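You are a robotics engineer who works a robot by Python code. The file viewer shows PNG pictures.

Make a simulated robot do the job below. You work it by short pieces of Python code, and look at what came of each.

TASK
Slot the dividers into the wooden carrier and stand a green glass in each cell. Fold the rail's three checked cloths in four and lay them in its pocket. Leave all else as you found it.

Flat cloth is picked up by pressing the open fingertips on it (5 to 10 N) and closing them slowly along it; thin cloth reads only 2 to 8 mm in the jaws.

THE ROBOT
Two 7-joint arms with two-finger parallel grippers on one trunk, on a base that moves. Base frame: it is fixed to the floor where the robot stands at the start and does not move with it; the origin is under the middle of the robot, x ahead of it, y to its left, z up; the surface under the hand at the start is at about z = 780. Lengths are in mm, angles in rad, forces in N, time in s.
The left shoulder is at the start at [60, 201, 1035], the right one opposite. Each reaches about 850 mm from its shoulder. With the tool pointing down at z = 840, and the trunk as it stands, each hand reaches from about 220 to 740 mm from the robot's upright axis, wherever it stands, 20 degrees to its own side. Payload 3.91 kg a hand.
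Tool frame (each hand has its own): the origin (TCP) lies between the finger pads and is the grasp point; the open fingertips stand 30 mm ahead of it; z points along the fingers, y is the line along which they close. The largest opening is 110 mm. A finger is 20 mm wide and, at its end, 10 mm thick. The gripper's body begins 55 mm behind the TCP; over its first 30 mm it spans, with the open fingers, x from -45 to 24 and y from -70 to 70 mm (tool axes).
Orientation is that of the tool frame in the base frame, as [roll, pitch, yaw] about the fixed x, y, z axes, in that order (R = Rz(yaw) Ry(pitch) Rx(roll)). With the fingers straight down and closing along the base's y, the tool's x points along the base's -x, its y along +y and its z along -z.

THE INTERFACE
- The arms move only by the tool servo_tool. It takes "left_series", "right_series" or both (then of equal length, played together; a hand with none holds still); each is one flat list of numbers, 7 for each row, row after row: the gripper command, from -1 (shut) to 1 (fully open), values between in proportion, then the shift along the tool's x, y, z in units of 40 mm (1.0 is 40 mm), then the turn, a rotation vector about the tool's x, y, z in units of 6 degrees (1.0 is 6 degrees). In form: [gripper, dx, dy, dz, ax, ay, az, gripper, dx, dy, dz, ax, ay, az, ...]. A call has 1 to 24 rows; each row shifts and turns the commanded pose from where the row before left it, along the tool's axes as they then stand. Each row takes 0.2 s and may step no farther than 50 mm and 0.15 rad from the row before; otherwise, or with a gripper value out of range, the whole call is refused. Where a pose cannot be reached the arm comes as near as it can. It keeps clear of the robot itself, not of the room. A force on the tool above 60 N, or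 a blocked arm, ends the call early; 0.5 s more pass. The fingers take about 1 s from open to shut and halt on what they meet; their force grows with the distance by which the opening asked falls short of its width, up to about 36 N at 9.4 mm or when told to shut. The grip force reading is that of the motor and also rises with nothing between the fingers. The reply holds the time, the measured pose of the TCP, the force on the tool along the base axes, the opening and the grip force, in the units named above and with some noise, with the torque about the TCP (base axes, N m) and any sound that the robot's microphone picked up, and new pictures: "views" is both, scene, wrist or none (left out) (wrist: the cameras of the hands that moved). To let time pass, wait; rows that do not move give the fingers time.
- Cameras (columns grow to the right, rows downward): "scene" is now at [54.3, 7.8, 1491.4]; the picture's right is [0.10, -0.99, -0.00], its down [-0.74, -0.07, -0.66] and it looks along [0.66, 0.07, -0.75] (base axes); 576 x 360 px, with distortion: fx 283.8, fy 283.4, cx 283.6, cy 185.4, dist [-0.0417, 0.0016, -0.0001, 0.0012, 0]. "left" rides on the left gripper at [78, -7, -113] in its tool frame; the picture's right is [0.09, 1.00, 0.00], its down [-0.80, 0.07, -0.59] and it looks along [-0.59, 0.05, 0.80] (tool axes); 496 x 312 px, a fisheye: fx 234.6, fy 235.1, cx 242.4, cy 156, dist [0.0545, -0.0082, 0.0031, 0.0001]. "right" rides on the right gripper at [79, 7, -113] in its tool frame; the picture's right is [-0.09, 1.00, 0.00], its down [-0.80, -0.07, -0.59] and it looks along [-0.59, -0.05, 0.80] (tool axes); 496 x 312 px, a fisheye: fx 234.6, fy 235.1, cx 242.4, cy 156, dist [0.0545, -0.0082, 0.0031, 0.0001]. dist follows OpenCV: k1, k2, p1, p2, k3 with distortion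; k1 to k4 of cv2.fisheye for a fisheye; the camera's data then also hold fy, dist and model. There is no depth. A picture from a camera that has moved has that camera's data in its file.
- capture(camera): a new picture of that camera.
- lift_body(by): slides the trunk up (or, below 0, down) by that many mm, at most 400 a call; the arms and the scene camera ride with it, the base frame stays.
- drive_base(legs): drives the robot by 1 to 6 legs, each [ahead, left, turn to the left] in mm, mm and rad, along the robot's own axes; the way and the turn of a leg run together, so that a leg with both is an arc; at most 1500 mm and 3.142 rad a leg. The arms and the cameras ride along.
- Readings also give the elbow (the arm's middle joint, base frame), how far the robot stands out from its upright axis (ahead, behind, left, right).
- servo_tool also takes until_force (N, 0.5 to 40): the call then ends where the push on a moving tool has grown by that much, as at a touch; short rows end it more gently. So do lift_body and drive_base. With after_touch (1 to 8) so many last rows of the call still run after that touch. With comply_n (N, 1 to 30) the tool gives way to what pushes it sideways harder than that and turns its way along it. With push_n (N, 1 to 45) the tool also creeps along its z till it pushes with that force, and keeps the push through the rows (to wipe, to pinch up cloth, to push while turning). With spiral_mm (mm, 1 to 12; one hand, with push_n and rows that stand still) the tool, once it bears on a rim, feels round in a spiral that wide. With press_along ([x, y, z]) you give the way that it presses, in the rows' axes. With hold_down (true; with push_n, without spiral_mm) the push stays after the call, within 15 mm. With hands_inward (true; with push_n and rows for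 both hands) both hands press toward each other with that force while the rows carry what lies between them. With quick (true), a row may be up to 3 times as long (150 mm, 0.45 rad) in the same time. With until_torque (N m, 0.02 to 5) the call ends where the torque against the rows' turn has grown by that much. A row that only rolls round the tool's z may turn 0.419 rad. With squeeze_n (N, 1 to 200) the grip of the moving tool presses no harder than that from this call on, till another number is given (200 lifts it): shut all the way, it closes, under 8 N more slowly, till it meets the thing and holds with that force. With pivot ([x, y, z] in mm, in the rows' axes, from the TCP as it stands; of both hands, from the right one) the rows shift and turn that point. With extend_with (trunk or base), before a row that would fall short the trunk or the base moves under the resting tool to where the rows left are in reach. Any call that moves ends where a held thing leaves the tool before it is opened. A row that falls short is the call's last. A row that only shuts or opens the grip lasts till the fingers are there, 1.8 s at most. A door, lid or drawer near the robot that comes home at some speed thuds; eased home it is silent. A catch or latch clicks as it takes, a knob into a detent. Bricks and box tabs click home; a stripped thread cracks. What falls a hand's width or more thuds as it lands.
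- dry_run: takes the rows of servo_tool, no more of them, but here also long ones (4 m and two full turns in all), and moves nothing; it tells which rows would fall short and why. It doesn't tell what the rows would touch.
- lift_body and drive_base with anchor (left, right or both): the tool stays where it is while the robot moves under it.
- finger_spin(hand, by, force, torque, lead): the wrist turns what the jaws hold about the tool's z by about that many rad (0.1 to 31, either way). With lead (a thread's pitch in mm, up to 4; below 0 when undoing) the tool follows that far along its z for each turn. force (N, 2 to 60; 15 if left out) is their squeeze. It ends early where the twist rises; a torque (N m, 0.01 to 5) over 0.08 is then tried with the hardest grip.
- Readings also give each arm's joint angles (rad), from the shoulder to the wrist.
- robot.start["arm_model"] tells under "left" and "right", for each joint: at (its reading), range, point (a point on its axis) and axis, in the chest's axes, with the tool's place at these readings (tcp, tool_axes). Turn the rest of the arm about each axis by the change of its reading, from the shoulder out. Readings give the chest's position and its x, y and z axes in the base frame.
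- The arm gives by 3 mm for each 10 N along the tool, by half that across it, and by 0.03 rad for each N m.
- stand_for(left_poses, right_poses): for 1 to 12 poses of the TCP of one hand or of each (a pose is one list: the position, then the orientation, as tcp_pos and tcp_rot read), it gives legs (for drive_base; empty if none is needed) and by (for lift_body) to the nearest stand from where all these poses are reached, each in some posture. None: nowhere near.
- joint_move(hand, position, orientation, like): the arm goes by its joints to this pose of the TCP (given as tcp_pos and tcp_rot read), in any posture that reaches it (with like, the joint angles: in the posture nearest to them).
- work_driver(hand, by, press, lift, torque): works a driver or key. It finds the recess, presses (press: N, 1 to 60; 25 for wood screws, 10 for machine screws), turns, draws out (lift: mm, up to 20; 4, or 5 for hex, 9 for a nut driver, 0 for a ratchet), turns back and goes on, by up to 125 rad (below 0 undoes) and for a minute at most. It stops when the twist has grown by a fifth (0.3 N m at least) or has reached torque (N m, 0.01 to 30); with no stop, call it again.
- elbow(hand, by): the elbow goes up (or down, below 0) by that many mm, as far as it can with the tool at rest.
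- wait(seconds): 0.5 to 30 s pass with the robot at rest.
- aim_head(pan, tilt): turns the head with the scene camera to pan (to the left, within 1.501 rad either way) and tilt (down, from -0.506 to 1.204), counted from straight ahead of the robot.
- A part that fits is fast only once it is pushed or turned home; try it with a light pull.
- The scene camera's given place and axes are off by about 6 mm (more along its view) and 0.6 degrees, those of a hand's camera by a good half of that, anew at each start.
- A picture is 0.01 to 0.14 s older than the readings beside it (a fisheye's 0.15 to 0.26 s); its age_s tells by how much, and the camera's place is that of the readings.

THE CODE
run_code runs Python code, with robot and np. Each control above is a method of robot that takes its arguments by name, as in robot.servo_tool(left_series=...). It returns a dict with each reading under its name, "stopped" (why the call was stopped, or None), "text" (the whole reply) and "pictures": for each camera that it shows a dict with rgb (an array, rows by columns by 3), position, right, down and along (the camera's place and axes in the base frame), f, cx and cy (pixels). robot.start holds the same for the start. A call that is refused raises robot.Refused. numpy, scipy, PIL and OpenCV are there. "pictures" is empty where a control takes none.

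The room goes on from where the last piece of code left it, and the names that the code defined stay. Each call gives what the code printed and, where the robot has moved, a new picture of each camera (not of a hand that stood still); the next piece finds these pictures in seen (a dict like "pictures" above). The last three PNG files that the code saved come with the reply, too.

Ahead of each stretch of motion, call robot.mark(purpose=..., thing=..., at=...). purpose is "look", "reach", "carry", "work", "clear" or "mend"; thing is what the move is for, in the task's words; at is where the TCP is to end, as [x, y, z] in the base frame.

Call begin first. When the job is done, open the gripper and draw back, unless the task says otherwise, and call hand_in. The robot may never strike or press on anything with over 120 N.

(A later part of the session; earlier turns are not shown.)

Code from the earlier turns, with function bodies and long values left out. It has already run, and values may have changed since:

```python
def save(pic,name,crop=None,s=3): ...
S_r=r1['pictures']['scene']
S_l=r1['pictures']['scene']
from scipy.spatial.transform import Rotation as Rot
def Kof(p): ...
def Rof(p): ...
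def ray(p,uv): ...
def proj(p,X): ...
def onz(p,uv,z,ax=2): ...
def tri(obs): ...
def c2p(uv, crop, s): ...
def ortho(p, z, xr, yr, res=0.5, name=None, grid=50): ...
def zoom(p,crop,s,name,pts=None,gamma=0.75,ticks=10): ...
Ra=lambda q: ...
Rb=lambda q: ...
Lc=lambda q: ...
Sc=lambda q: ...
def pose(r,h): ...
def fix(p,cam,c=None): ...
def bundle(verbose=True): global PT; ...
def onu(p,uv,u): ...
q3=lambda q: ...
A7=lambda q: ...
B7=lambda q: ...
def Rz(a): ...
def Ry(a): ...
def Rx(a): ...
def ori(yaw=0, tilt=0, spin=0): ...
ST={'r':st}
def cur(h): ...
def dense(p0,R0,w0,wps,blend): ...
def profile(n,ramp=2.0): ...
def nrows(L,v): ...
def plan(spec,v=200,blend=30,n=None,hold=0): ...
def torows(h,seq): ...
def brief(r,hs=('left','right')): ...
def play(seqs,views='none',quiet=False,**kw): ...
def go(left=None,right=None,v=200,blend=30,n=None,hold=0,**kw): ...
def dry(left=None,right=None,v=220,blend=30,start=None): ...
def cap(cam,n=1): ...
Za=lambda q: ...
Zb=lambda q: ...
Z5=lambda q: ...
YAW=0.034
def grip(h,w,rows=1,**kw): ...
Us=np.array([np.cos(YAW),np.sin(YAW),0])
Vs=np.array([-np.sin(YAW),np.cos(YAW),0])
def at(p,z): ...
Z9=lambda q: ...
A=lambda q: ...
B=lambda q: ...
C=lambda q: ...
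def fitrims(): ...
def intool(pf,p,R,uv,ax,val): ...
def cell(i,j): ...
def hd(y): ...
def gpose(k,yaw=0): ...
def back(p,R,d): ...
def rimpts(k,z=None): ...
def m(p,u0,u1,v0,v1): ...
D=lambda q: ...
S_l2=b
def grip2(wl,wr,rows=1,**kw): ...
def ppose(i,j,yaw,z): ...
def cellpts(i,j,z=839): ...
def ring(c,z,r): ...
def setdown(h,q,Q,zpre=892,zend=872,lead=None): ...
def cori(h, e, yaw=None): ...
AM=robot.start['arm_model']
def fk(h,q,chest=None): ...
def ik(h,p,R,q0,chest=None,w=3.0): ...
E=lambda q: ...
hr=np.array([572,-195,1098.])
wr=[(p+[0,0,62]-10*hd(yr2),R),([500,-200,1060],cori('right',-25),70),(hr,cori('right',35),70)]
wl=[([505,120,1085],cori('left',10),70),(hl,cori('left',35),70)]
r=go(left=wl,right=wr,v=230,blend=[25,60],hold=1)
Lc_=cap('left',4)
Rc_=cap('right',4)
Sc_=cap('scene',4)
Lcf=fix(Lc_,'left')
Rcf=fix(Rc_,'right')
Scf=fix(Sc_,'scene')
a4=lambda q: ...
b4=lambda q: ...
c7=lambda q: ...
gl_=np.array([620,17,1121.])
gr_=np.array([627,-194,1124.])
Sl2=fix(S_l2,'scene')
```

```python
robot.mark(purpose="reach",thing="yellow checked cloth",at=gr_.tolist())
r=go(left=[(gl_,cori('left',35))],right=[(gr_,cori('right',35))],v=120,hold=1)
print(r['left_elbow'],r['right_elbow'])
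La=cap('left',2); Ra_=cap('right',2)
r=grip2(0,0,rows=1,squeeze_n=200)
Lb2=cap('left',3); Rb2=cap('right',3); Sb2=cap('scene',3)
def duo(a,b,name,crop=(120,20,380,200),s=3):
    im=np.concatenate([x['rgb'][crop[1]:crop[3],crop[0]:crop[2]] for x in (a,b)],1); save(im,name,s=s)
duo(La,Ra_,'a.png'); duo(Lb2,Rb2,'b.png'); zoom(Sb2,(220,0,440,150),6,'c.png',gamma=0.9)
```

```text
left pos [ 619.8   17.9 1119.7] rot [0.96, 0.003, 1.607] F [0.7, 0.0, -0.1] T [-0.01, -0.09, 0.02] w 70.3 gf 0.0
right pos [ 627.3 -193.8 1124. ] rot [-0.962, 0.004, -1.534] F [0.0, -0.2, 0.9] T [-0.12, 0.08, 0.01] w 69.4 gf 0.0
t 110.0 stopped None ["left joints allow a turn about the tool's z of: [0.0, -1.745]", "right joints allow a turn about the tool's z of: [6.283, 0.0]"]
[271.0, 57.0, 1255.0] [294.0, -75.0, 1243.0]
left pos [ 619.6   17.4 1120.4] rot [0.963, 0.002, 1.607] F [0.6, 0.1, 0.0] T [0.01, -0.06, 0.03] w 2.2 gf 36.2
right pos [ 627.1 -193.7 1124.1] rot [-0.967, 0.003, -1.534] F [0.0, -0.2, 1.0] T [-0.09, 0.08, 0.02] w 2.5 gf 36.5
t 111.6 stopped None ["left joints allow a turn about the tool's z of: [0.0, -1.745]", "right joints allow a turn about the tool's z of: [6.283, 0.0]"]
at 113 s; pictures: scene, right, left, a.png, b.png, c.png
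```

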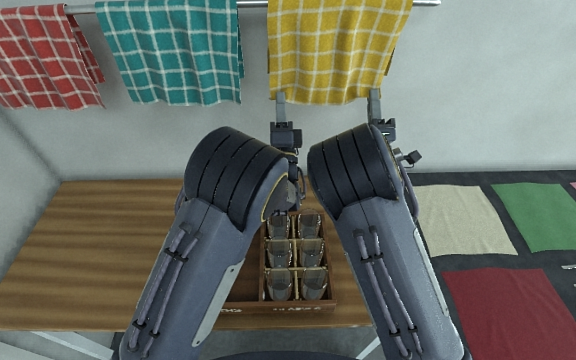

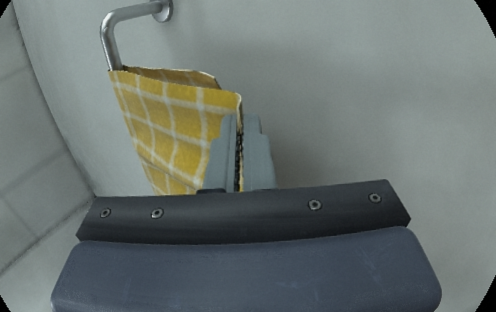

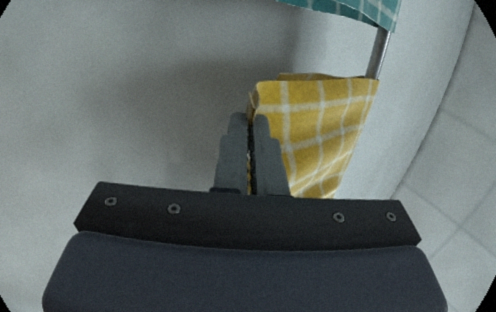

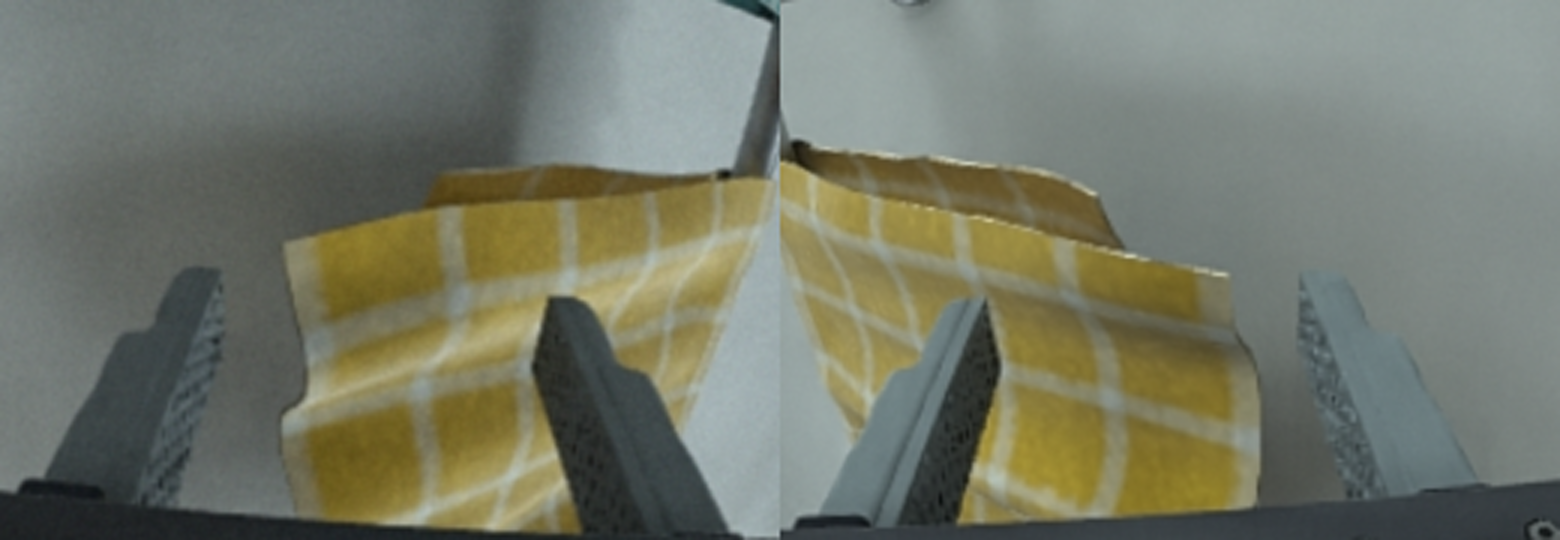

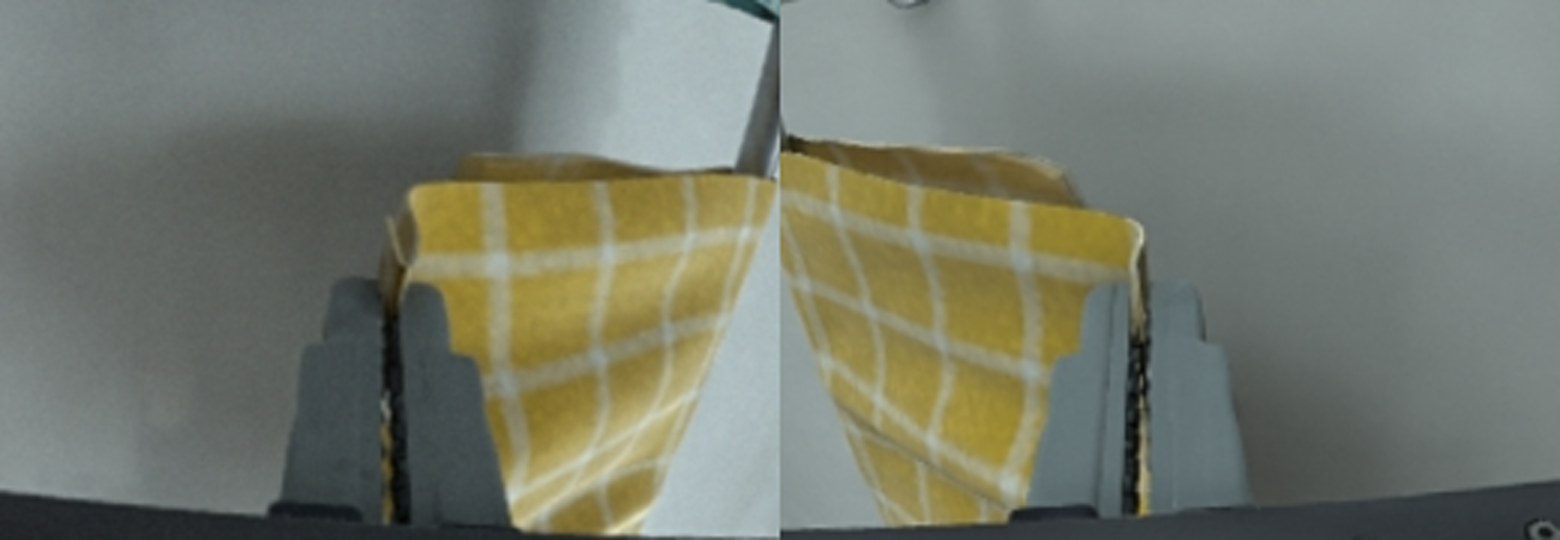

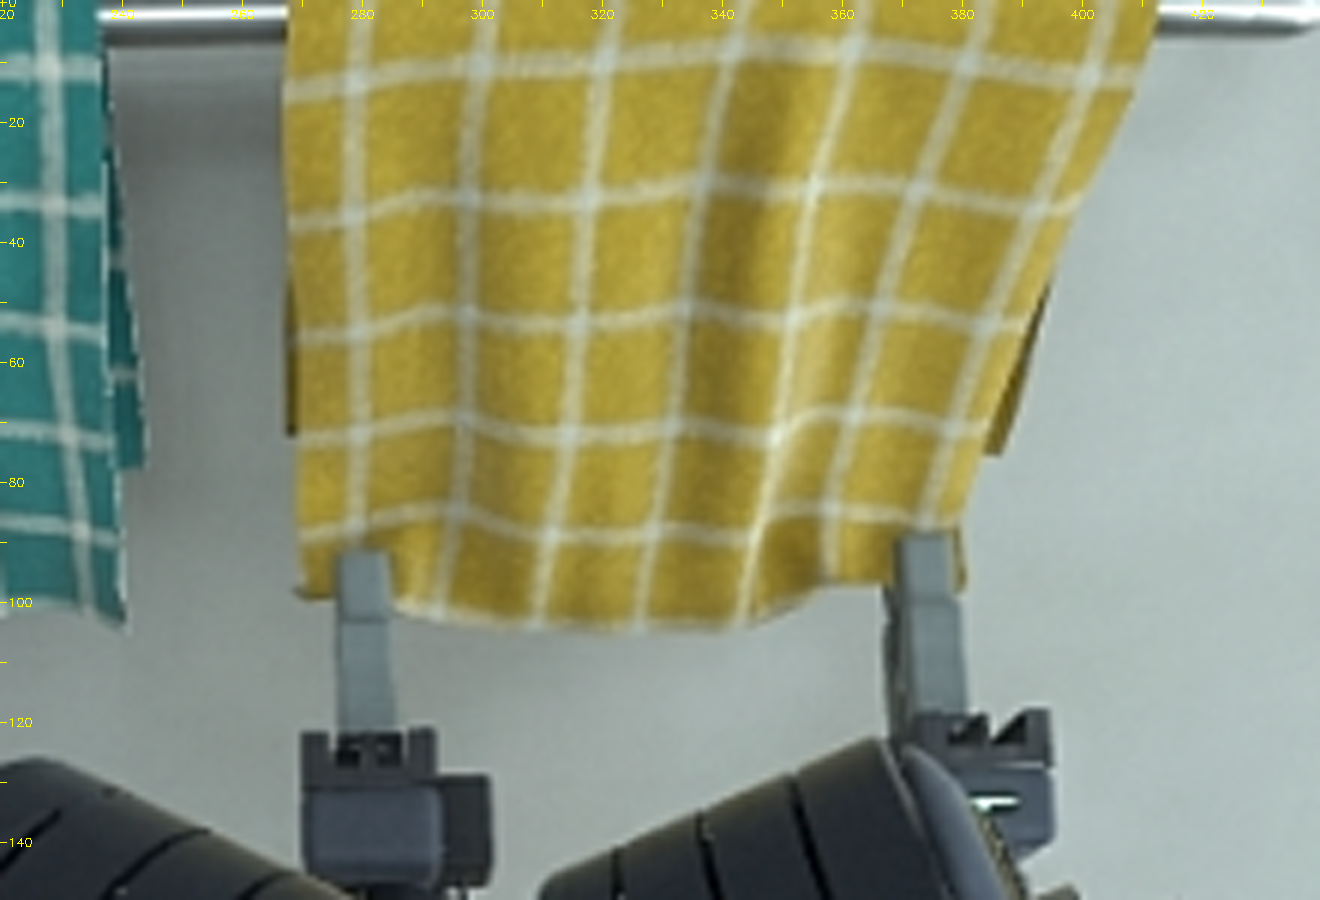

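```python
def pair(c,sep,e,yaw=None):
    y=YAW if yaw is None else yaw; v=np.array([-np.sin(y),np.cos(y),0]); c=np.array(c,float)
    return (c+v*sep/2,cori('left',e,y)),(c-v*sep/2,cori('right',e,y))
def gopair(lst,**kw):
    P=[pair(*a) for a in lst]; return go(left=[a[0] for a in P],right=[a[1] for a in P],**kw)
def drypair(lst):
    P=[pair(*a) for a in lst]; return dry(left=[a[0] for a in P],right=[a[1] for a in P])
def info(r=None):
    r=r or ST['r']; print('J',r['left_joint angles'],r['right_joint angles'],'E',r['left_elbow'],r['right_elbow'],'base',r['robot x, y, heading'],'out',r['stands out'],'chest',r['chest position'])
robot.mark(purpose="carry",thing="yellow checked cloth",at=[400,-205,1285])
r=gopair([([523,-91,1200],216,25),([400,-95,1285],221,0)],v=170,blend=60,hold=1); info()
```

```text
left pos [ 396.5   17.1 1284.1] rot [1.564, 0.0, 1.599] F [0.6, 0.2, -0.2] T [0.0, -0.08, -0.01] w 2.2 gf 36.3
right pos [ 403.7 -205.  1284. ] rot [-1.566, 0.003, -1.534] F [0.0, -0.5, 0.8] T [-0.07, 0.06, 0.06] w 2.5 gf 36.5
t 116.5 stopped None ["left joints allow a turn about the tool's z of: [3.142, -2.618]", "right joints allow a turn about the tool's z of: [3.316, -0.349]"]
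J [-1.443, 0.101, -0.354, 2.047, -1.817, 1.182, 0.283] [-2.253, 0.798, -2.459, 2.239, -1.127, -0.408, -0.323] E [64.0, 285.0, 1362.0] [-93.0, -106.0, 1321.0] base [-4.3, 1.4, 0.004] out [430.0, 290.0, 360.0, 310.0] chest [0.5, 0.1, 1034.7]
at 117 s; pictures: scene, right, left
```

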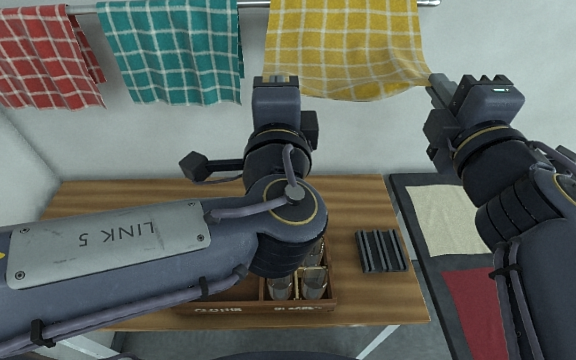

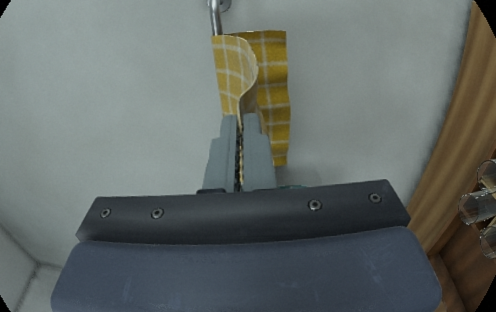

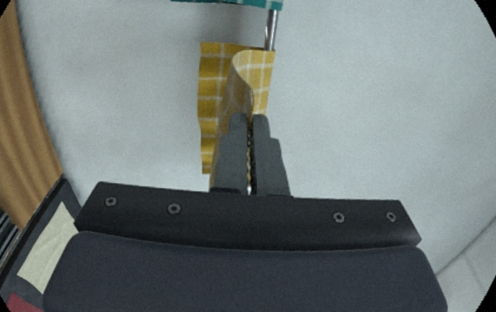

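```python
robot.mark(purpose="carry",thing="yellow checked cloth",at=[270,-205,1285])
r=robot.drive_base(legs=[[-130,0,0]]); ST['r']=r; brief(r); info()
La=cap('left',1); Ra_=cap('right',1); duo(La,Ra_,'a.png',crop=(0,0,496,220),s=2)
```

```text
left pos [ 270.3   16.9 1283.7] rot [1.564, 0.002, 1.599] F [0.6, 0.3, -0.2] T [0.0, -0.05, -0.01] w 2.2 gf 36.2
right pos [ 277.8 -205.3 1283.4] rot [-1.566, 0.003, -1.534] F [0.0, -0.6, 0.9] T [-0.08, 0.1, 0.07] w 2.5 gf 35.8
t 118.3 stopped None []
J [-1.443, 0.101, -0.354, 2.049, -1.817, 1.183, 0.283] [-2.25, 0.798, -2.459, 2.241, -1.124, -0.412, -0.326] E [-61.0, 285.0, 1362.0] [-218.0, -105.0, 1321.0] base [-129.2, -4.7, -0.004] out [430.0, 290.0, 360.0, 310.0] chest [-125.3, 0.1, 1034.8]
at 119 s; pictures: scene, right, left, a.png
```

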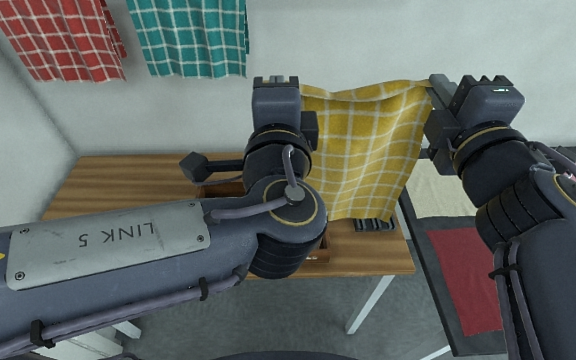

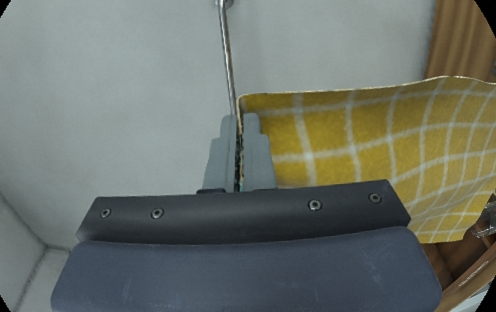

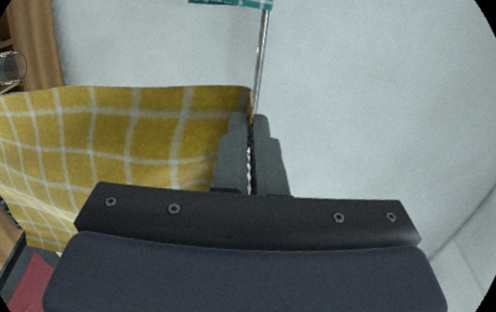

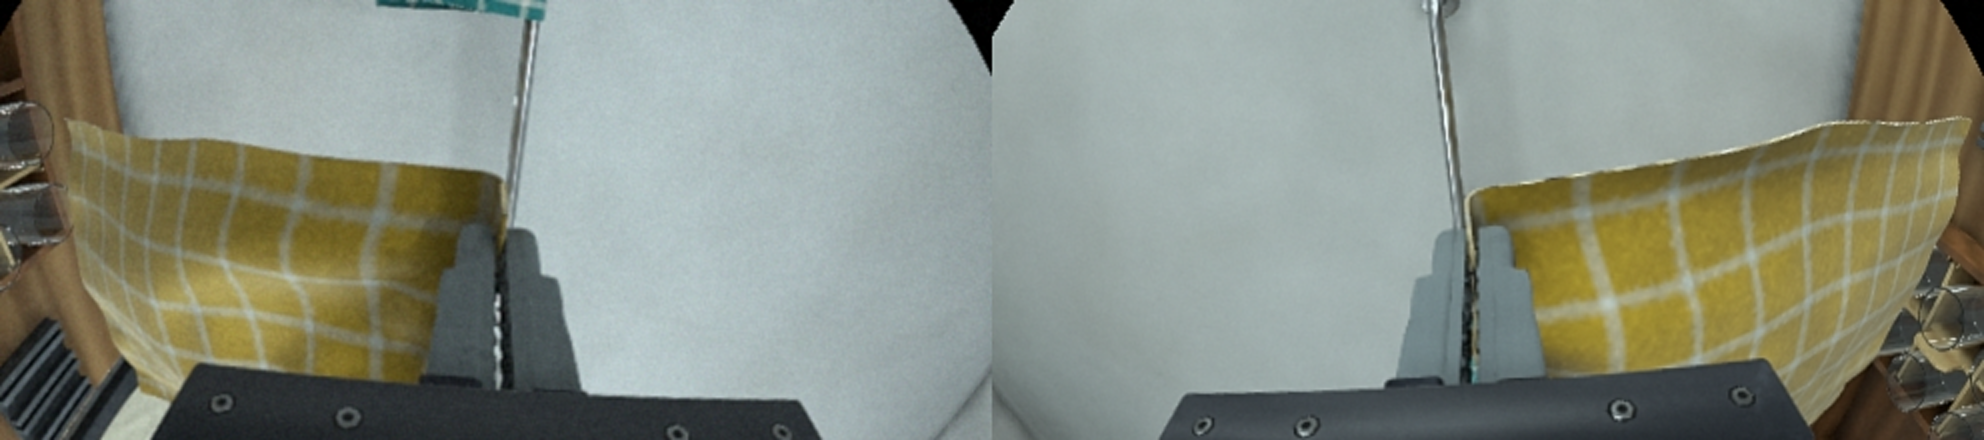

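```python
La=cap('left',2); Ra_=cap('right',2); Sa=cap('scene',2)
zoom(La,(0,40,270,240),5,'a.png'); zoom(Ra_,(226,40,496,240),5,'b.png'); zoom(Sa,(280,60,460,270),5,'c.png')
```

```text
at 123 s; pictures: a.png, b.png, c.png
```

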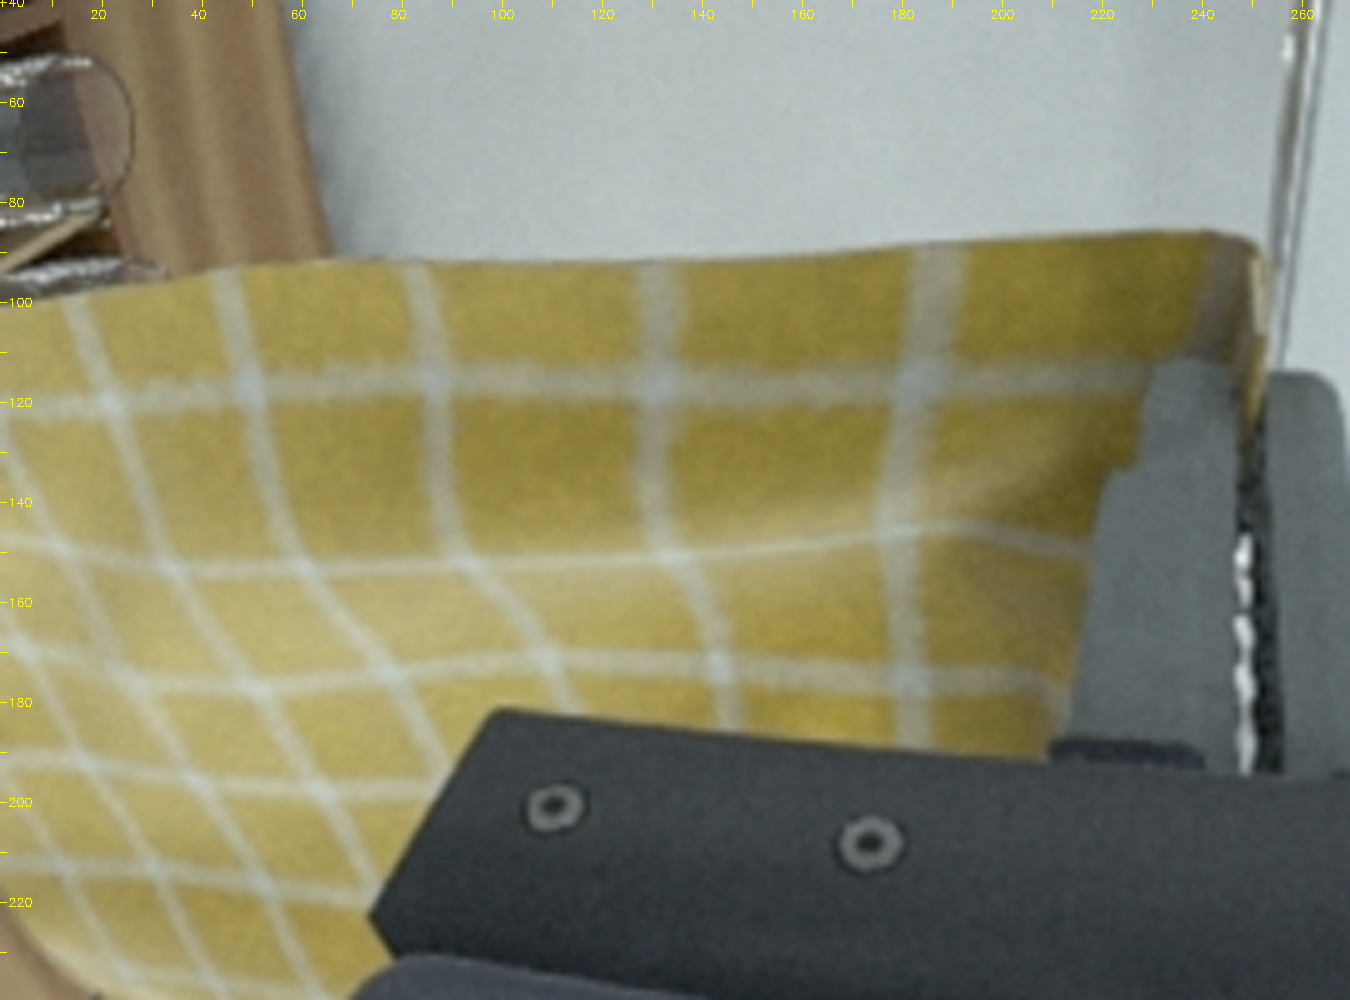

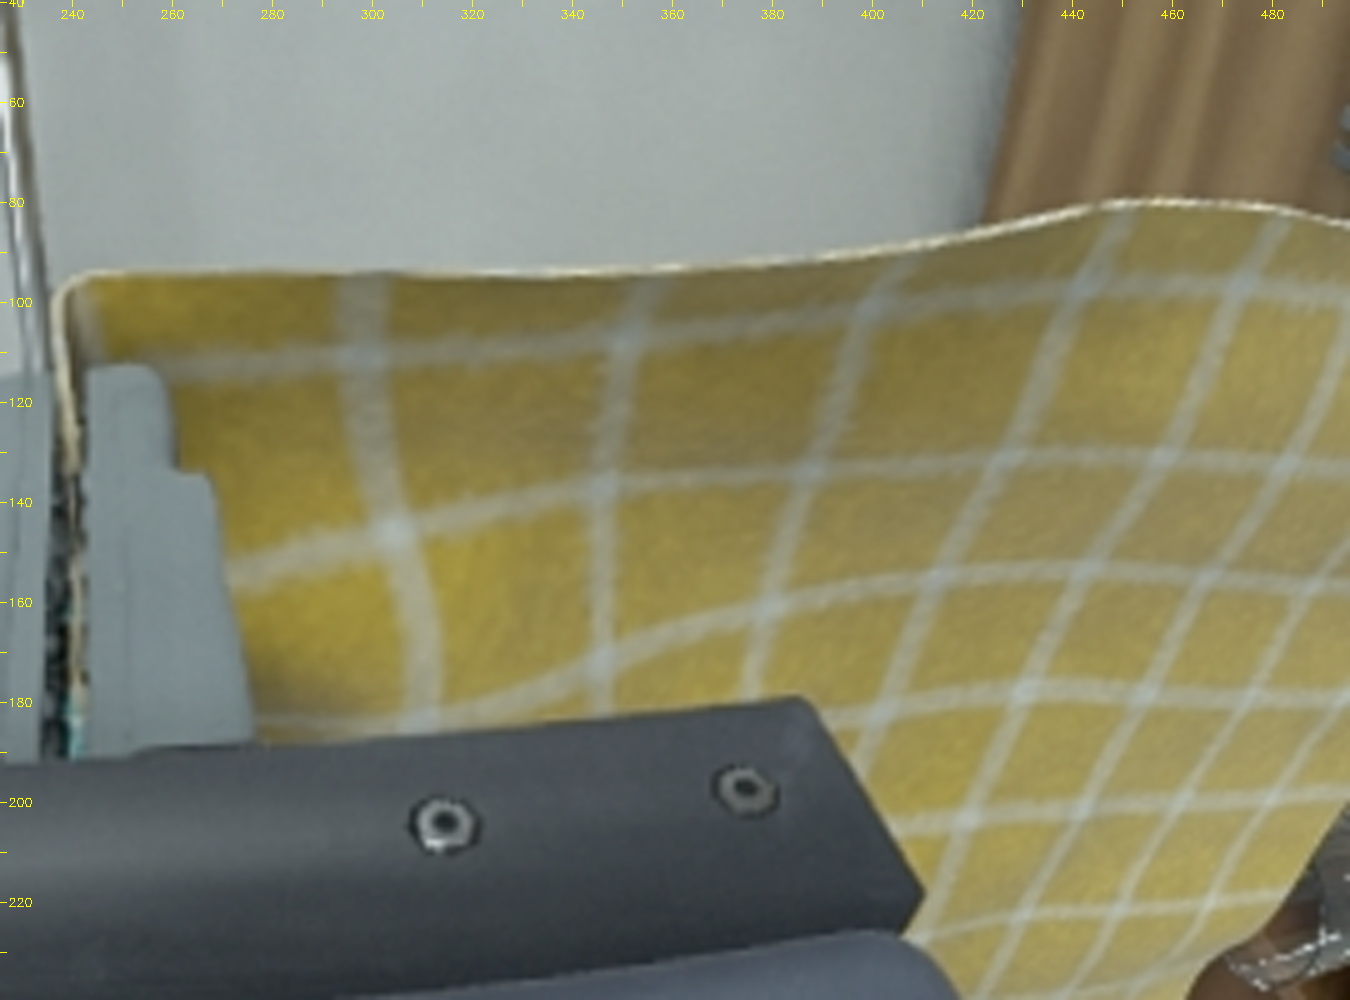

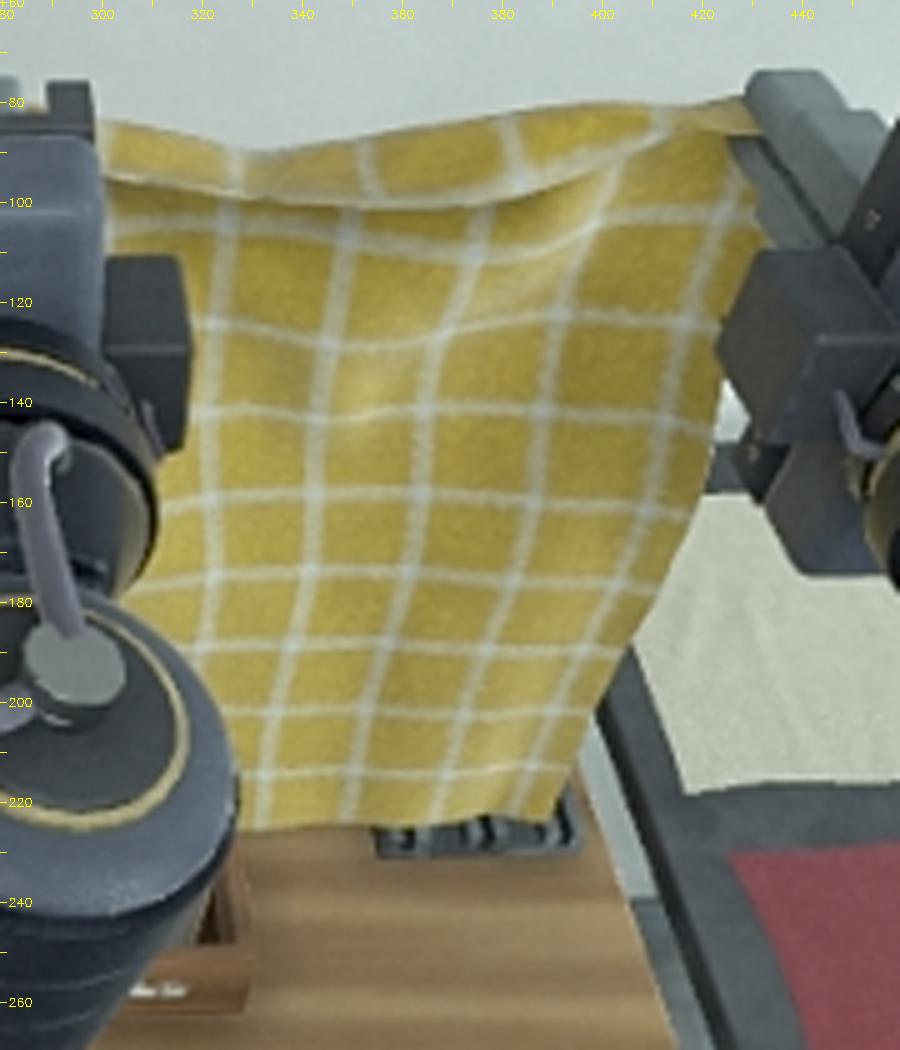

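```python
Saf=fix(Sa,'scene'); c5=lambda q:c2p(q,(280,60),5)
for x in (295,310,325): print(x,onz(Saf,c5([(350,826),(352,773),(357,712),(385,648),(408,574),(422,495),(427,410),(552,820)]),x,0)[:,1:].T)
robot.mark(purpose="carry",thing="yellow checked cloth",at=[307,75,1285])
r=robot.drive_base(legs=[[28,280,0.0]]); ST['r']=r; brief(r); info()
```

```text
295 [[-143.3 -137.  -131.7 -135.7 -136.3 -133.2 -127.  -235.3]
 [ 935.3  977.1 1020.5 1061.3 1103.5 1143.6 1181.9  940. ]]
310 [[-149.4 -142.9 -137.3 -141.4 -142.1 -138.9 -132.4 -245.2]
 [ 912.6  956.1 1001.3 1043.8 1087.7 1129.5 1169.4  917.5]]
325 [[-155.4 -148.7 -142.9 -147.2 -147.8 -144.5 -137.8 -255.1]
 [ 889.9  935.1  982.1 1026.3 1072.  1115.4 1156.9  895. ]]
left pos [ 299.   294.6 1283.8] rot [1.564, 0.002, 1.593] F [0.5, 0.1, -0.3] T [-0.01, -0.07, 0.01] w 2.2 gf 36.0
right pos [ 305.7   72.3 1283.4] rot [-1.566, 0.003, -1.538] F [-0.1, -0.2, 1.0] T [-0.07, 0.11, 0.02] w 2.5 gf 35.9
t 125.5 stopped None []
J [-1.443, 0.099, -0.354, 2.049, -1.817, 1.183, 0.283] [-2.25, 0.798, -2.459, 2.241, -1.124, -0.412, -0.326] E [-31.0, 564.0, 1362.0] [-190.0, 174.0, 1321.0] base [-94.0, 275.5, -0.003] out [430.0, 290.0, 360.0, 310.0] chest [-96.6, 279.3, 1034.7]
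at 126 s; pictures: scene, right, left
```

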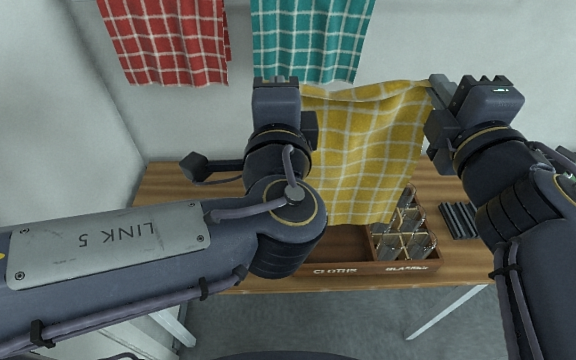

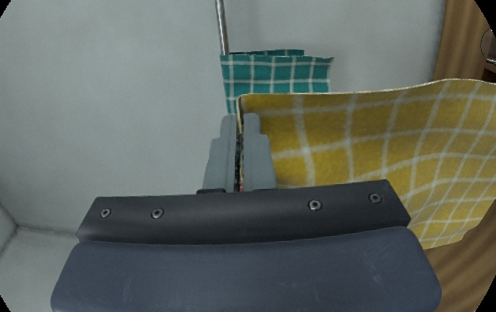

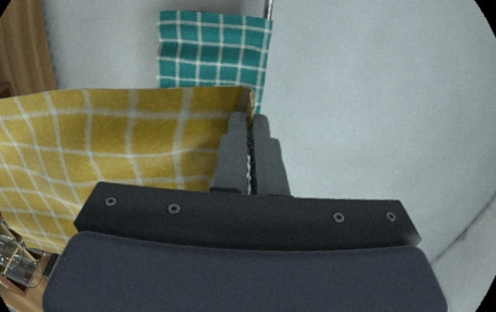

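```python
def FP(u,v,z,sep,e): # fingertip midpoint in station coordinates -> pair args
    F=u*Us+v*Vs+[0,0,z]; zt=cori('left',e)[:,2]; return (F-30*zt,sep,e)
def uv_(p): p=np.atleast_2d(p); return np.c_[p@Us,p@Vs,p[:,2]].squeeze()
print('carrier corners uv',uv_(np.array([[275.6,262,838],[511.9,268.5,838],[401.4,-18.6,838]])),'table',uv_(np.array([[223,391,780],[220,760,780],[709,801,780]])))
VC=440; SEP=223
start=[FP(320,300,1270,SEP,-15),FP(270,VC,1180,SEP,-40)]
p1=[FP(300,VC,1148,SEP,-40),FP(350,VC,1115,SEP,-42),FP(525,VC,942,SEP,-45)]
p2=[FP(480,VC,935,SEP,-45),FP(395,VC,850,SEP,-45),FP(348,VC,801,SEP,-45)]
drypair(start); drypair(start+p1+p2)
```

```text
carrier corners uv [[284.3 252.5 838. ]
 [520.7 250.9 838. ]
 [400.5 -32.2 838. ]] table [[236.2 383.2 780. ]
 [245.7 752.1 780. ]
 [735.8 776.4 780. ]]
right hand would fall short: row 2, 3, 4, 5, 6, 7, 8, 9 (row 2: the arm would meet the robot's body; short by 11.0 mm and 0.017 rad; the last pose is in reach with the trunk moved by -150.0 mm; with extend_with the robot looks for a place from which the rows are in reach)
right hand would fall short: row 2, 3, 4, 5, 6, 7 (row 2: the arm would meet the robot's body; short by 15.0 mm and 0.035 rad; another posture of the arm reaches the last pose; with extend_with the robot looks for a place from which the rows are in reach)
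at 127 s; pictures: scene
```

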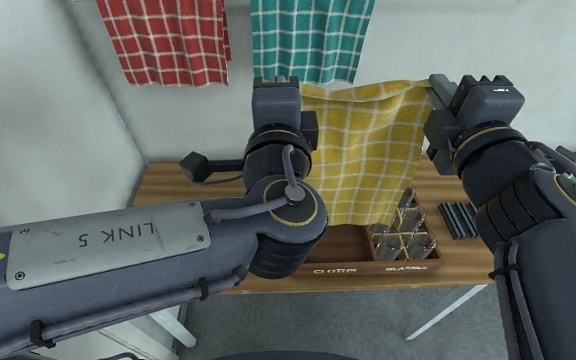

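```python
r_=drypair([FP(450,200,1260,SEP,-10)]); print([k for k in r_.keys()])
for mid in ([FP(420,230,1260,SEP,-10)],[FP(480,230,1250,SEP,-5)],[FP(540,200,1245,SEP,0),FP(500,400,1240,SEP,-10)],[FP(450,260,1250,SEP,10)],[FP(400,300,1250,SEP,15)]):
    for e0 in (-15,-40):
        print(mid[0][0].round(),mid[0][2],e0,end=': '); drypair(mid+[FP(285,VC,1180,SEP,e0)])
```

```text
every row is in reach
['stopped', 'text', 'every row is in reach', 'pictures']
[ 382.  243. 1265.] -10 -15: right hand would fall short: row 8, 9, 10, 11 (row 8: the arm would meet the robot's body; short by 31.0 mm and 0.017 rad; the last pose is in reach with the trunk moved by 50.0 mm; with extend_with the robot looks for a place from which the rows are in reach)
[ 382.  243. 1265.] -10 -40: every row is in reach
[ 442.  245. 1253.] -5 -15: right hand would fall short: row 6 (row 6: the arm would meet the robot's body; short by 37.0 mm and 0.017 rad; the last pose is in reach with the trunk moved by 50.0 mm; with extend_with the robot looks for a place from which the rows are in reach)
[ 442.  245. 1253.] -5 -40: every row is in reach
[ 503.  217. 1245.] 0 -15: right hand would fall short: row 10 (row 10: the arm would meet the robot's body; short by 9.0 mm and 0.0 rad; the last pose is in reach with the trunk moved by 50.0 mm; with extend_with the robot looks for a place from which the rows are in reach)
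[ 503.  217. 1245.] 0 -40: right hand would fall short: row 12, 13, 14, 15, 16, 17 (row 12: the arm would meet the robot's body; short by 39.0 mm and 0.105 rad; the last pose is in reach with the trunk moved by -150.0 mm; with extend_with the robot looks for a place from which the rows are in reach)
[ 411.  274. 1245.] 10 -15: right hand would fall short: row 2, 3, 7, 8, 9, 10, 11 (row 2: the arm would meet the robot's body; short by 38.0 mm and 0.052 rad; the last pose is in reach with the trunk moved by 50.0 mm; with extend_with the robot looks for a place from which the rows are in reach)
[ 411.  274. 1245.] 10 -40: right hand would fall short: row 2, 3, 7, 8, 9, 10, 11, 12 (row 2: the arm would meet the robot's body; short by 37.0 mm and 0.035 rad; the last pose is in reach with the trunk moved by -150.0 mm; with extend_with the robot looks for a place from which the rows are in reach)
[ 361.  312. 1242.] 15 -15: right hand would fall short: row 2, 3, 4, 5, 6, 7, 8, 9, 10 (row 2: the arm would meet the robot's body; short by 37.0 mm and 0.07 rad; the last pose is in reach with the trunk moved by 50.0 mm; with extend_with the robot looks for a place from which the rows are in reach)
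[ 361.  312. 1242.] 15 -40: right hand would fall short: row 2, 3, 4, 6, 7, 8, 9, 10, 11, 12, 13 (row 2: the arm would meet the robot's body; short by 37.0 mm and 0.07 rad; the last pose is in reach with the trunk moved by -150.0 mm; with extend_with the robot looks for a place from which the rows are in reach)
at 127 s; pictures: scene
```

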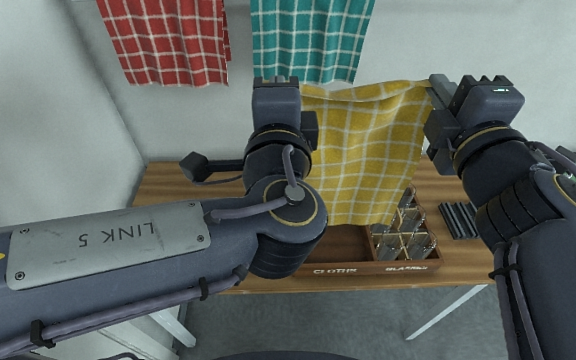

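```python
a=FP(475,230,1250,SEP,-8)
drypair([a])
robot.mark(purpose="carry",thing="yellow checked cloth",at=pair(*a)[1][0].tolist())
r=gopair([a],v=160,hold=1); info()
```

```text
every row is in reach
left pos [ 432.6  356.1 1254. ] rot [1.709, -0.004, 1.604] F [0.4, 0.1, -0.3] T [0.0, -0.06, -0.01] w 2.2 gf 35.9
right pos [ 441.4  132.9 1254.8] rot [-1.707, 0.0, -1.538] F [-0.5, -0.6, 0.9] T [-0.05, 0.1, 0.07] w 2.5 gf 35.9
t 129.6 stopped None ["left joints allow a turn about the tool's z of: [3.316, -2.793]", "right joints allow a turn about the tool's z of: [5.76, -3.665]"]
J [-1.141, 0.204, -0.545, 1.874, -1.874, 0.702, 0.26] [-1.684, 0.675, -1.765, 1.92, -0.862, -0.241, -0.428] E [-7.0, 535.0, 1367.0] [-61.0, 184.0, 1355.0] base [-94.0, 275.3, -0.003] out [570.0, 290.0, 330.0, 290.0] chest [-95.8, 279.1, 1034.6]
at 130 s; pictures: scene, right, left
```

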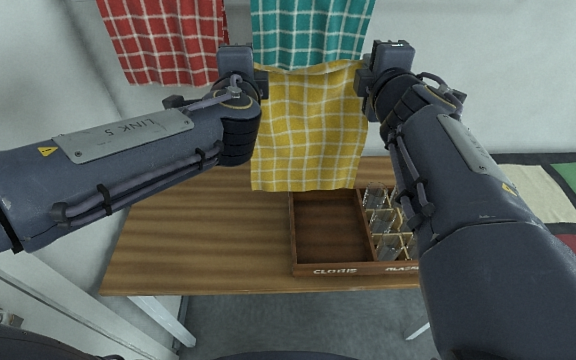

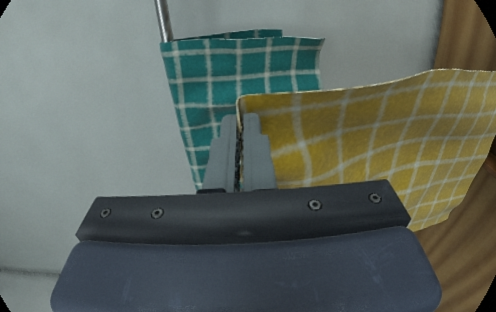

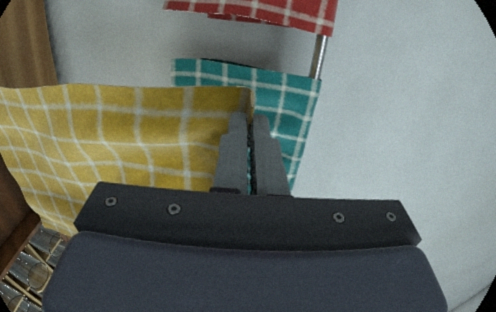

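```python
def jac(h,q,chest=None):
    p,R,pts,axs=fk(h,q,chest); return np.r_[np.cross(axs,p-pts).T/300,axs.T]
def selfmotion(h,q,sgn,n=60,step=0.08,chest=None):
    q=np.array(q,float); p0,R0_,_,_=fk(h,q,chest); out=[]; prev=None; rg_=np.array(AM[h]['range'])
    for i in range(n):
        J=jac(h,q,chest); nv=np.linalg.svd(J)[2][-1]
        if prev is None:
            e0=fk(h,q,chest)[2][3]; e1=fk(h,q+0.01*nv,chest)[2][3]; nv=nv*np.sign((e1-e0)[1])*sgn
        elif nv@prev<0: nv=-nv
        prev=nv; q=q+step*nv
        for _ in range(2):
            p,R,_,_=fk(h,q,chest); e=np.r_[(p0-p)/300,Rot.from_matrix(R0_@R.T).as_rotvec()]; q=q+np.linalg.pinv(jac(h,q,chest))@e
        out.append((q.copy(),fk(h,q,chest)[2][3]))
        if np.any(q<rg_[:,0]) or np.any(q>rg_[:,1]): break
    return out
np.set_printoptions(precision=2)
o=selfmotion('right',r['right_joint angles'],-1)
for q_,e_ in o[::4]+o[-1:]: print(q_,e_.round())
np.set_printoptions(precision=1)
```

```text
[-1.69  0.66 -1.75  1.92 -0.82 -0.23 -0.49] [ -63.  178. 1357.]
[-1.71  0.6  -1.72  1.92 -0.62 -0.18 -0.73] [ -64.  159. 1362.]
[-1.72  0.55 -1.7   1.92 -0.42 -0.16 -0.97] [ -64.  145. 1365.]
[-1.73  0.52 -1.68  1.92 -0.2  -0.15 -1.2 ] [ -64.  133. 1367.]
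[-1.73  0.49 -1.66  1.92  0.01 -0.14 -1.44] [ -64.  123. 1369.]
[-1.74  0.46 -1.64  1.92  0.22 -0.15 -1.68] [ -63.  112. 1370.]
[-1.74  0.42 -1.61  1.92  0.43 -0.16 -1.91] [ -62.  100. 1371.]
[-1.74  0.38 -1.58  1.92  0.64 -0.19 -2.15] [ -60.   85. 1372.]
[-1.74  0.32 -1.53  1.92  0.83 -0.23 -2.39] [ -56.   65. 1372.]
[-1.71  0.23 -1.43  1.92  0.99 -0.31 -2.61] [ -49.   36. 1370.]
[-1.59  0.14 -1.24  1.92  1.07 -0.39 -2.77] [ -40.    6. 1365.]
[-1.39  0.09 -1.    1.92  1.09 -0.44 -2.83] [ -33.   -9. 1362.]
[-1.18  0.07 -0.77  1.92  1.1  -0.47 -2.86] [ -30.  -17. 1359.]
[-0.96  0.06 -0.54  1.92  1.11 -0.48 -2.88] [ -27.  -22. 1358.]
[-0.74  0.05 -0.31  1.92  1.11 -0.5  -2.89] [ -26.  -26. 1356.]
[-0.58  0.05 -0.13  1.92  1.11 -0.51 -2.9 ] [ -24.  -29. 1355.]
at 130 s; pictures: none, as the robot has not moved
```

```python
start=[FP(400,400,1235,SEP,-35),FP(275,VC,1180,SEP,-42)]
drypair(start); drypair(start+p1+p2)
drypair([FP(275,VC,1185,SEP,-42)])
```

```text
every row is in reach
every row is in reach
every row is in reach
at 131 s; pictures: scene
```

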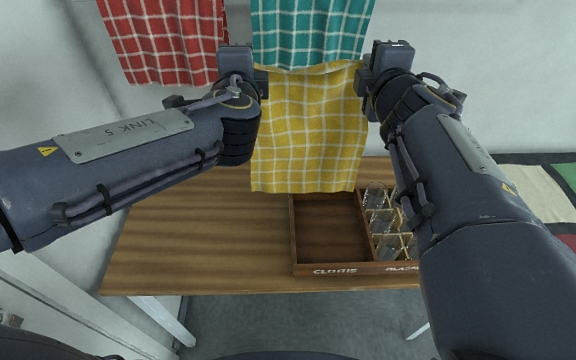

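```python
robot.mark(purpose="carry",thing="yellow checked cloth",at=pair(*start[-1])[1][0].tolist())
r=gopair(start,v=150,blend=70,hold=1); info()
```

```text
left pos [ 298.3  539.1 1226.6] rot [2.238, 0.005, 1.609] F [0.3, 0.0, -0.2] T [-0.01, -0.02, -0.01] w 2.2 gf 36.4
right pos [ 304.   319.2 1227.8] rot [-2.245, 0.0, -1.534] F [-0.2, -0.2, 0.6] T [0.0, 0.01, 0.03] w 2.5 gf 35.7
t 133.9 stopped stopped in row 11 (left hand): the arm was blocked (forearm on something outside); the commanded pose is now the measured one ["left joints allow a turn about the tool's z of: [2.269, -5.236]", "right joints allow a turn about the tool's z of: [1.92, -2.618]", 'the left forearm leant on something, up to 17 N', 'stops so far: 1', 'stopped in row 11 (left hand): the arm was blocked (forearm on something outside); the commanded pose is now the measured one']
J [-1.11, -0.478, -0.456, 1.946, -1.059, 1.136, -0.834] [-1.894, 0.431, -1.094, 1.665, -0.578, 0.916, -0.578] E [-104.0, 714.0, 1269.0] [-83.0, 98.0, 1369.0] base [-94.0, 275.3, -0.002] out [430.0, 290.0, 520.0, 290.0] chest [-95.9, 278.9, 1034.5]
at 134 s; pictures: scene, right, left
```

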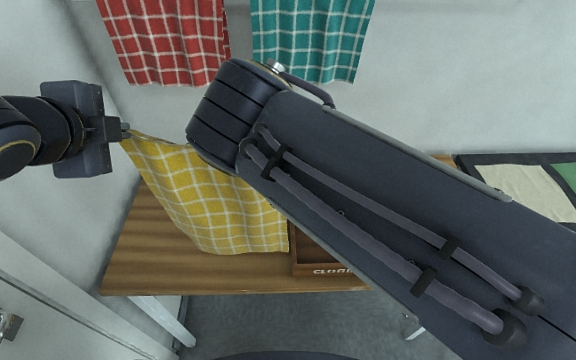

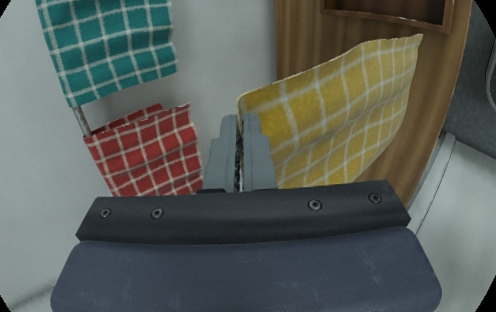

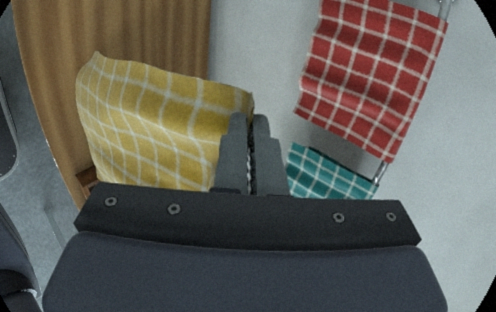

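```python
def simarm(h,q,seq,chest=None,W=None,k=0,qh=None,sub=4):
    q=np.array(q,float); rg_=np.array(AM[h]['range']); out=[]
    p,R,_,_=fk(h,q,chest); off=seq[0][0]-p
    Wi=np.diag(1/np.array(W if W is not None else np.ones(7),float))
    for (pa,Ra_,_),(pb,Rb_,_) in zip(seq[:-1],seq[1:]):
        for s in range(1,sub+1):
            pt=pa+(pb-pa)*s/sub-off; Rt=Ra_@Rot.from_rotvec(Rot.from_matrix(Ra_.T@Rb_).as_rotvec()*s/sub).as_matrix()
            for it in range(2):
                p,R,_,_=fk(h,q,chest); e=np.r_[(pt-p)/300,Rot.from_matrix(Rt@R.T).as_rotvec()]; J=jac(h,q,chest)
                Wl=Wi.copy()
                Jp=Wl@J.T@np.linalg.inv(J@Wl@J.T+1e-5*np.eye(6)); dq=Jp@e
                if k and it==0: dq+=(np.eye(7)-Jp@J)@(k/sub*(qh-q))
                lim=((q+dq)<rg_[:,0])|((q+dq)>rg_[:,1])
                if lim.any():
                    Wl[lim,lim]=1e-6; dq=Wl@J.T@np.linalg.solve(J@Wl@J.T+1e-5*np.eye(6),e)
                q=q+dq
        out.append((q.copy(),fk(h,q,chest)[2][3]))
    return out
def line(pa,Ra_,pb,Rb_,n=12):
    w=Rot.from_matrix(Ra_.T@Rb_).as_rotvec(); return [(np.array(pa)+(np.array(pb)-pa)*t,Ra_@Rot.from_rotvec(w*t).as_matrix(),0) for t in np.linspace(0,1,n+1)]
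ch1=(np.array([-95.8,279,1034.6]),np.eye(3)); ch0=(np.array([1.5,0,1034.6]),np.eye(3))
TR=[('left',[-1.141,0.204,-0.545,1.874,-1.874,0.702,0.26],[-1.11,-0.478,-0.456,1.946,-1.059,1.136,-0.834],11),
('right',[-1.684,0.675,-1.765,1.92,-0.862,-0.241,-0.428],[-1.894,0.431,-1.094,1.665,-0.578,0.916,-0.578],11),
('left',[-1.443,0.099,-0.354,2.049,-1.817,1.183,0.283],[-1.141,0.204,-0.545,1.874,-1.874,0.702,0.26],8),
('right',[-2.25,0.798,-2.459,2.241,-1.124,-0.412,-0.326],[-1.684,0.675,-1.765,1.92,-0.862,-0.241,-0.428],8),
('left',[-0.773,1.051,-0.415,1.862,-2.653,1.766,1.375],[-1.443,0.101,-0.354,2.047,-1.817,1.182,0.283],14),
('right',[-0.702,1.119,-0.988,2.019,0.33,-1.777,-1.11],[-2.253,0.798,-2.459,2.239,-1.127,-0.408,-0.323],14)]
np.set_printoptions(precision=2)
for h,qa,qb,n in TR:
    A_=fk(h,qa,ch0);B_=fk(h,qb,ch0); o=simarm(h,qa,line(A_[0],A_[1],B_[0],B_[1],n),ch0)
    print(h,'sim',o[-1][0],o[-1][1].round(),'real',np.array(qb),B_[2][3].round())
o=selfmotion('left',r['left_joint angles'],-1,n=50)
for q_,e_ in o[::4]+o[-1:]: print(q_,e_.round())
print();o=selfmotion('right',r['right_joint angles'],-1,n=60)
for q_,e_ in o[::5]+o[-1:]: print(q_,e_.round())
np.set_printoptions(precision=1)
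```

```text
left sim [-1.18 -0.49 -0.49  1.95 -1.09  1.17 -0.81] [  -2.  443. 1263.] real [-1.11 -0.48 -0.46  1.95 -1.06  1.14 -0.83] [ -10.  435. 1269.]
right sim [-1.94  0.47 -1.17  1.66 -0.51  0.89 -0.63] [   5. -170. 1367.] real [-1.89  0.43 -1.09  1.67 -0.58  0.92 -0.58] [  14. -181. 1369.]
left sim [-1.15  0.2  -0.55  1.87 -1.87  0.7   0.26] [  88.  256. 1367.] real [-1.14  0.2  -0.55  1.87 -1.87  0.7   0.26] [  88.  257. 1367.]
right sim [-1.67  0.71 -1.78  1.92 -0.93 -0.27 -0.34] [  37.  -84. 1351.] real [-1.68  0.68 -1.76  1.92 -0.86 -0.24 -0.43] [  36.  -94. 1355.]
left sim [-1.28  0.1  -0.18  2.05 -1.82  1.2   0.28] [  69.  288. 1362.] real [-1.44  0.1  -0.35  2.05 -1.82  1.18  0.28] [  64.  285. 1362.]
right sim [-2.22  0.81 -2.45  2.24 -1.14 -0.43 -0.29] [ -90.  -97. 1319.] real [-2.25  0.8  -2.46  2.24 -1.13 -0.41 -0.32] [ -93. -106. 1321.]
[-1.05 -0.47 -0.43  1.95 -1.03  1.11 -0.85] [-111.  708. 1273.]
[-0.81 -0.43 -0.3   1.95 -0.92  1.01 -0.93] [-132.  682. 1289.]
[-0.58 -0.4  -0.15  1.95 -0.81  0.93 -1.01] [-148.  655. 1302.]
[-0.34 -0.4  -0.01  1.95 -0.7   0.86 -1.1 ] [-159.  629. 1312.]
[-0.11 -0.4   0.13  1.95 -0.57  0.8  -1.21] [-168.  602. 1321.]
[ 0.1  -0.42  0.26  1.95 -0.43  0.76 -1.33] [-173.  573. 1329.]
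[ 0.31 -0.45  0.38  1.95 -0.27  0.73 -1.46] [-176.  544. 1336.]
[ 0.5  -0.49  0.48  1.95 -0.09  0.71 -1.62] [-176.  512. 1341.]
[ 0.67 -0.54  0.55  1.95  0.1   0.71 -1.78] [-172.  479. 1344.]
[ 0.84 -0.6   0.61  1.95  0.3   0.73 -1.95] [-164.  444. 1346.]
[ 1.   -0.66  0.65  1.95  0.5   0.78 -2.12] [-150.  408. 1345.]
[ 1.16 -0.75  0.67  1.95  0.69  0.86 -2.28] [-129.  369. 1340.]
[ 1.32 -0.84  0.67  1.95  0.88  0.97 -2.43] [-100.  330. 1331.]
[ 1.36 -0.86  0.67  1.95  0.92  1.01 -2.46] [ -91.  320. 1327.]

[-1.87  0.41 -1.04  1.67 -0.62  0.93 -0.55] [ -78.   92. 1370.]
[-1.68  0.33 -0.77  1.67 -0.77  1.   -0.44] [ -51.   69. 1372.]
[-1.46  0.28 -0.47  1.67 -0.88  1.07 -0.37] [ -28.   53. 1372.]
[-1.22  0.26 -0.17  1.67 -0.97  1.13 -0.32] [  -9.   41. 1370.]
[-0.97  0.26  0.13  1.67 -1.04  1.18 -0.29] [   9.   31. 1366.]
[-0.73  0.27  0.43  1.67 -1.11  1.25 -0.25] [  29.   23. 1361.]
[-0.5   0.32  0.73  1.67 -1.19  1.33 -0.21] [  54.   14. 1354.]
[-0.3   0.4   1.02  1.66 -1.3   1.44 -0.17] [  87.    7. 1341.]
[-0.16  0.54  1.29  1.66 -1.44  1.6  -0.14] [ 133.    4. 1317.]
[-0.11  0.73  1.52  1.66 -1.61  1.8  -0.13] [ 184.   14. 1281.]
[-0.13  0.92  1.71  1.66 -1.8   2.02 -0.16] [ 229.   39. 1238.]
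[-0.13  0.92  1.71  1.66 -1.8   2.02 -0.16] [ 229.   39. 1238.]
at 134 s; pictures: none, as the robot has not moved
```

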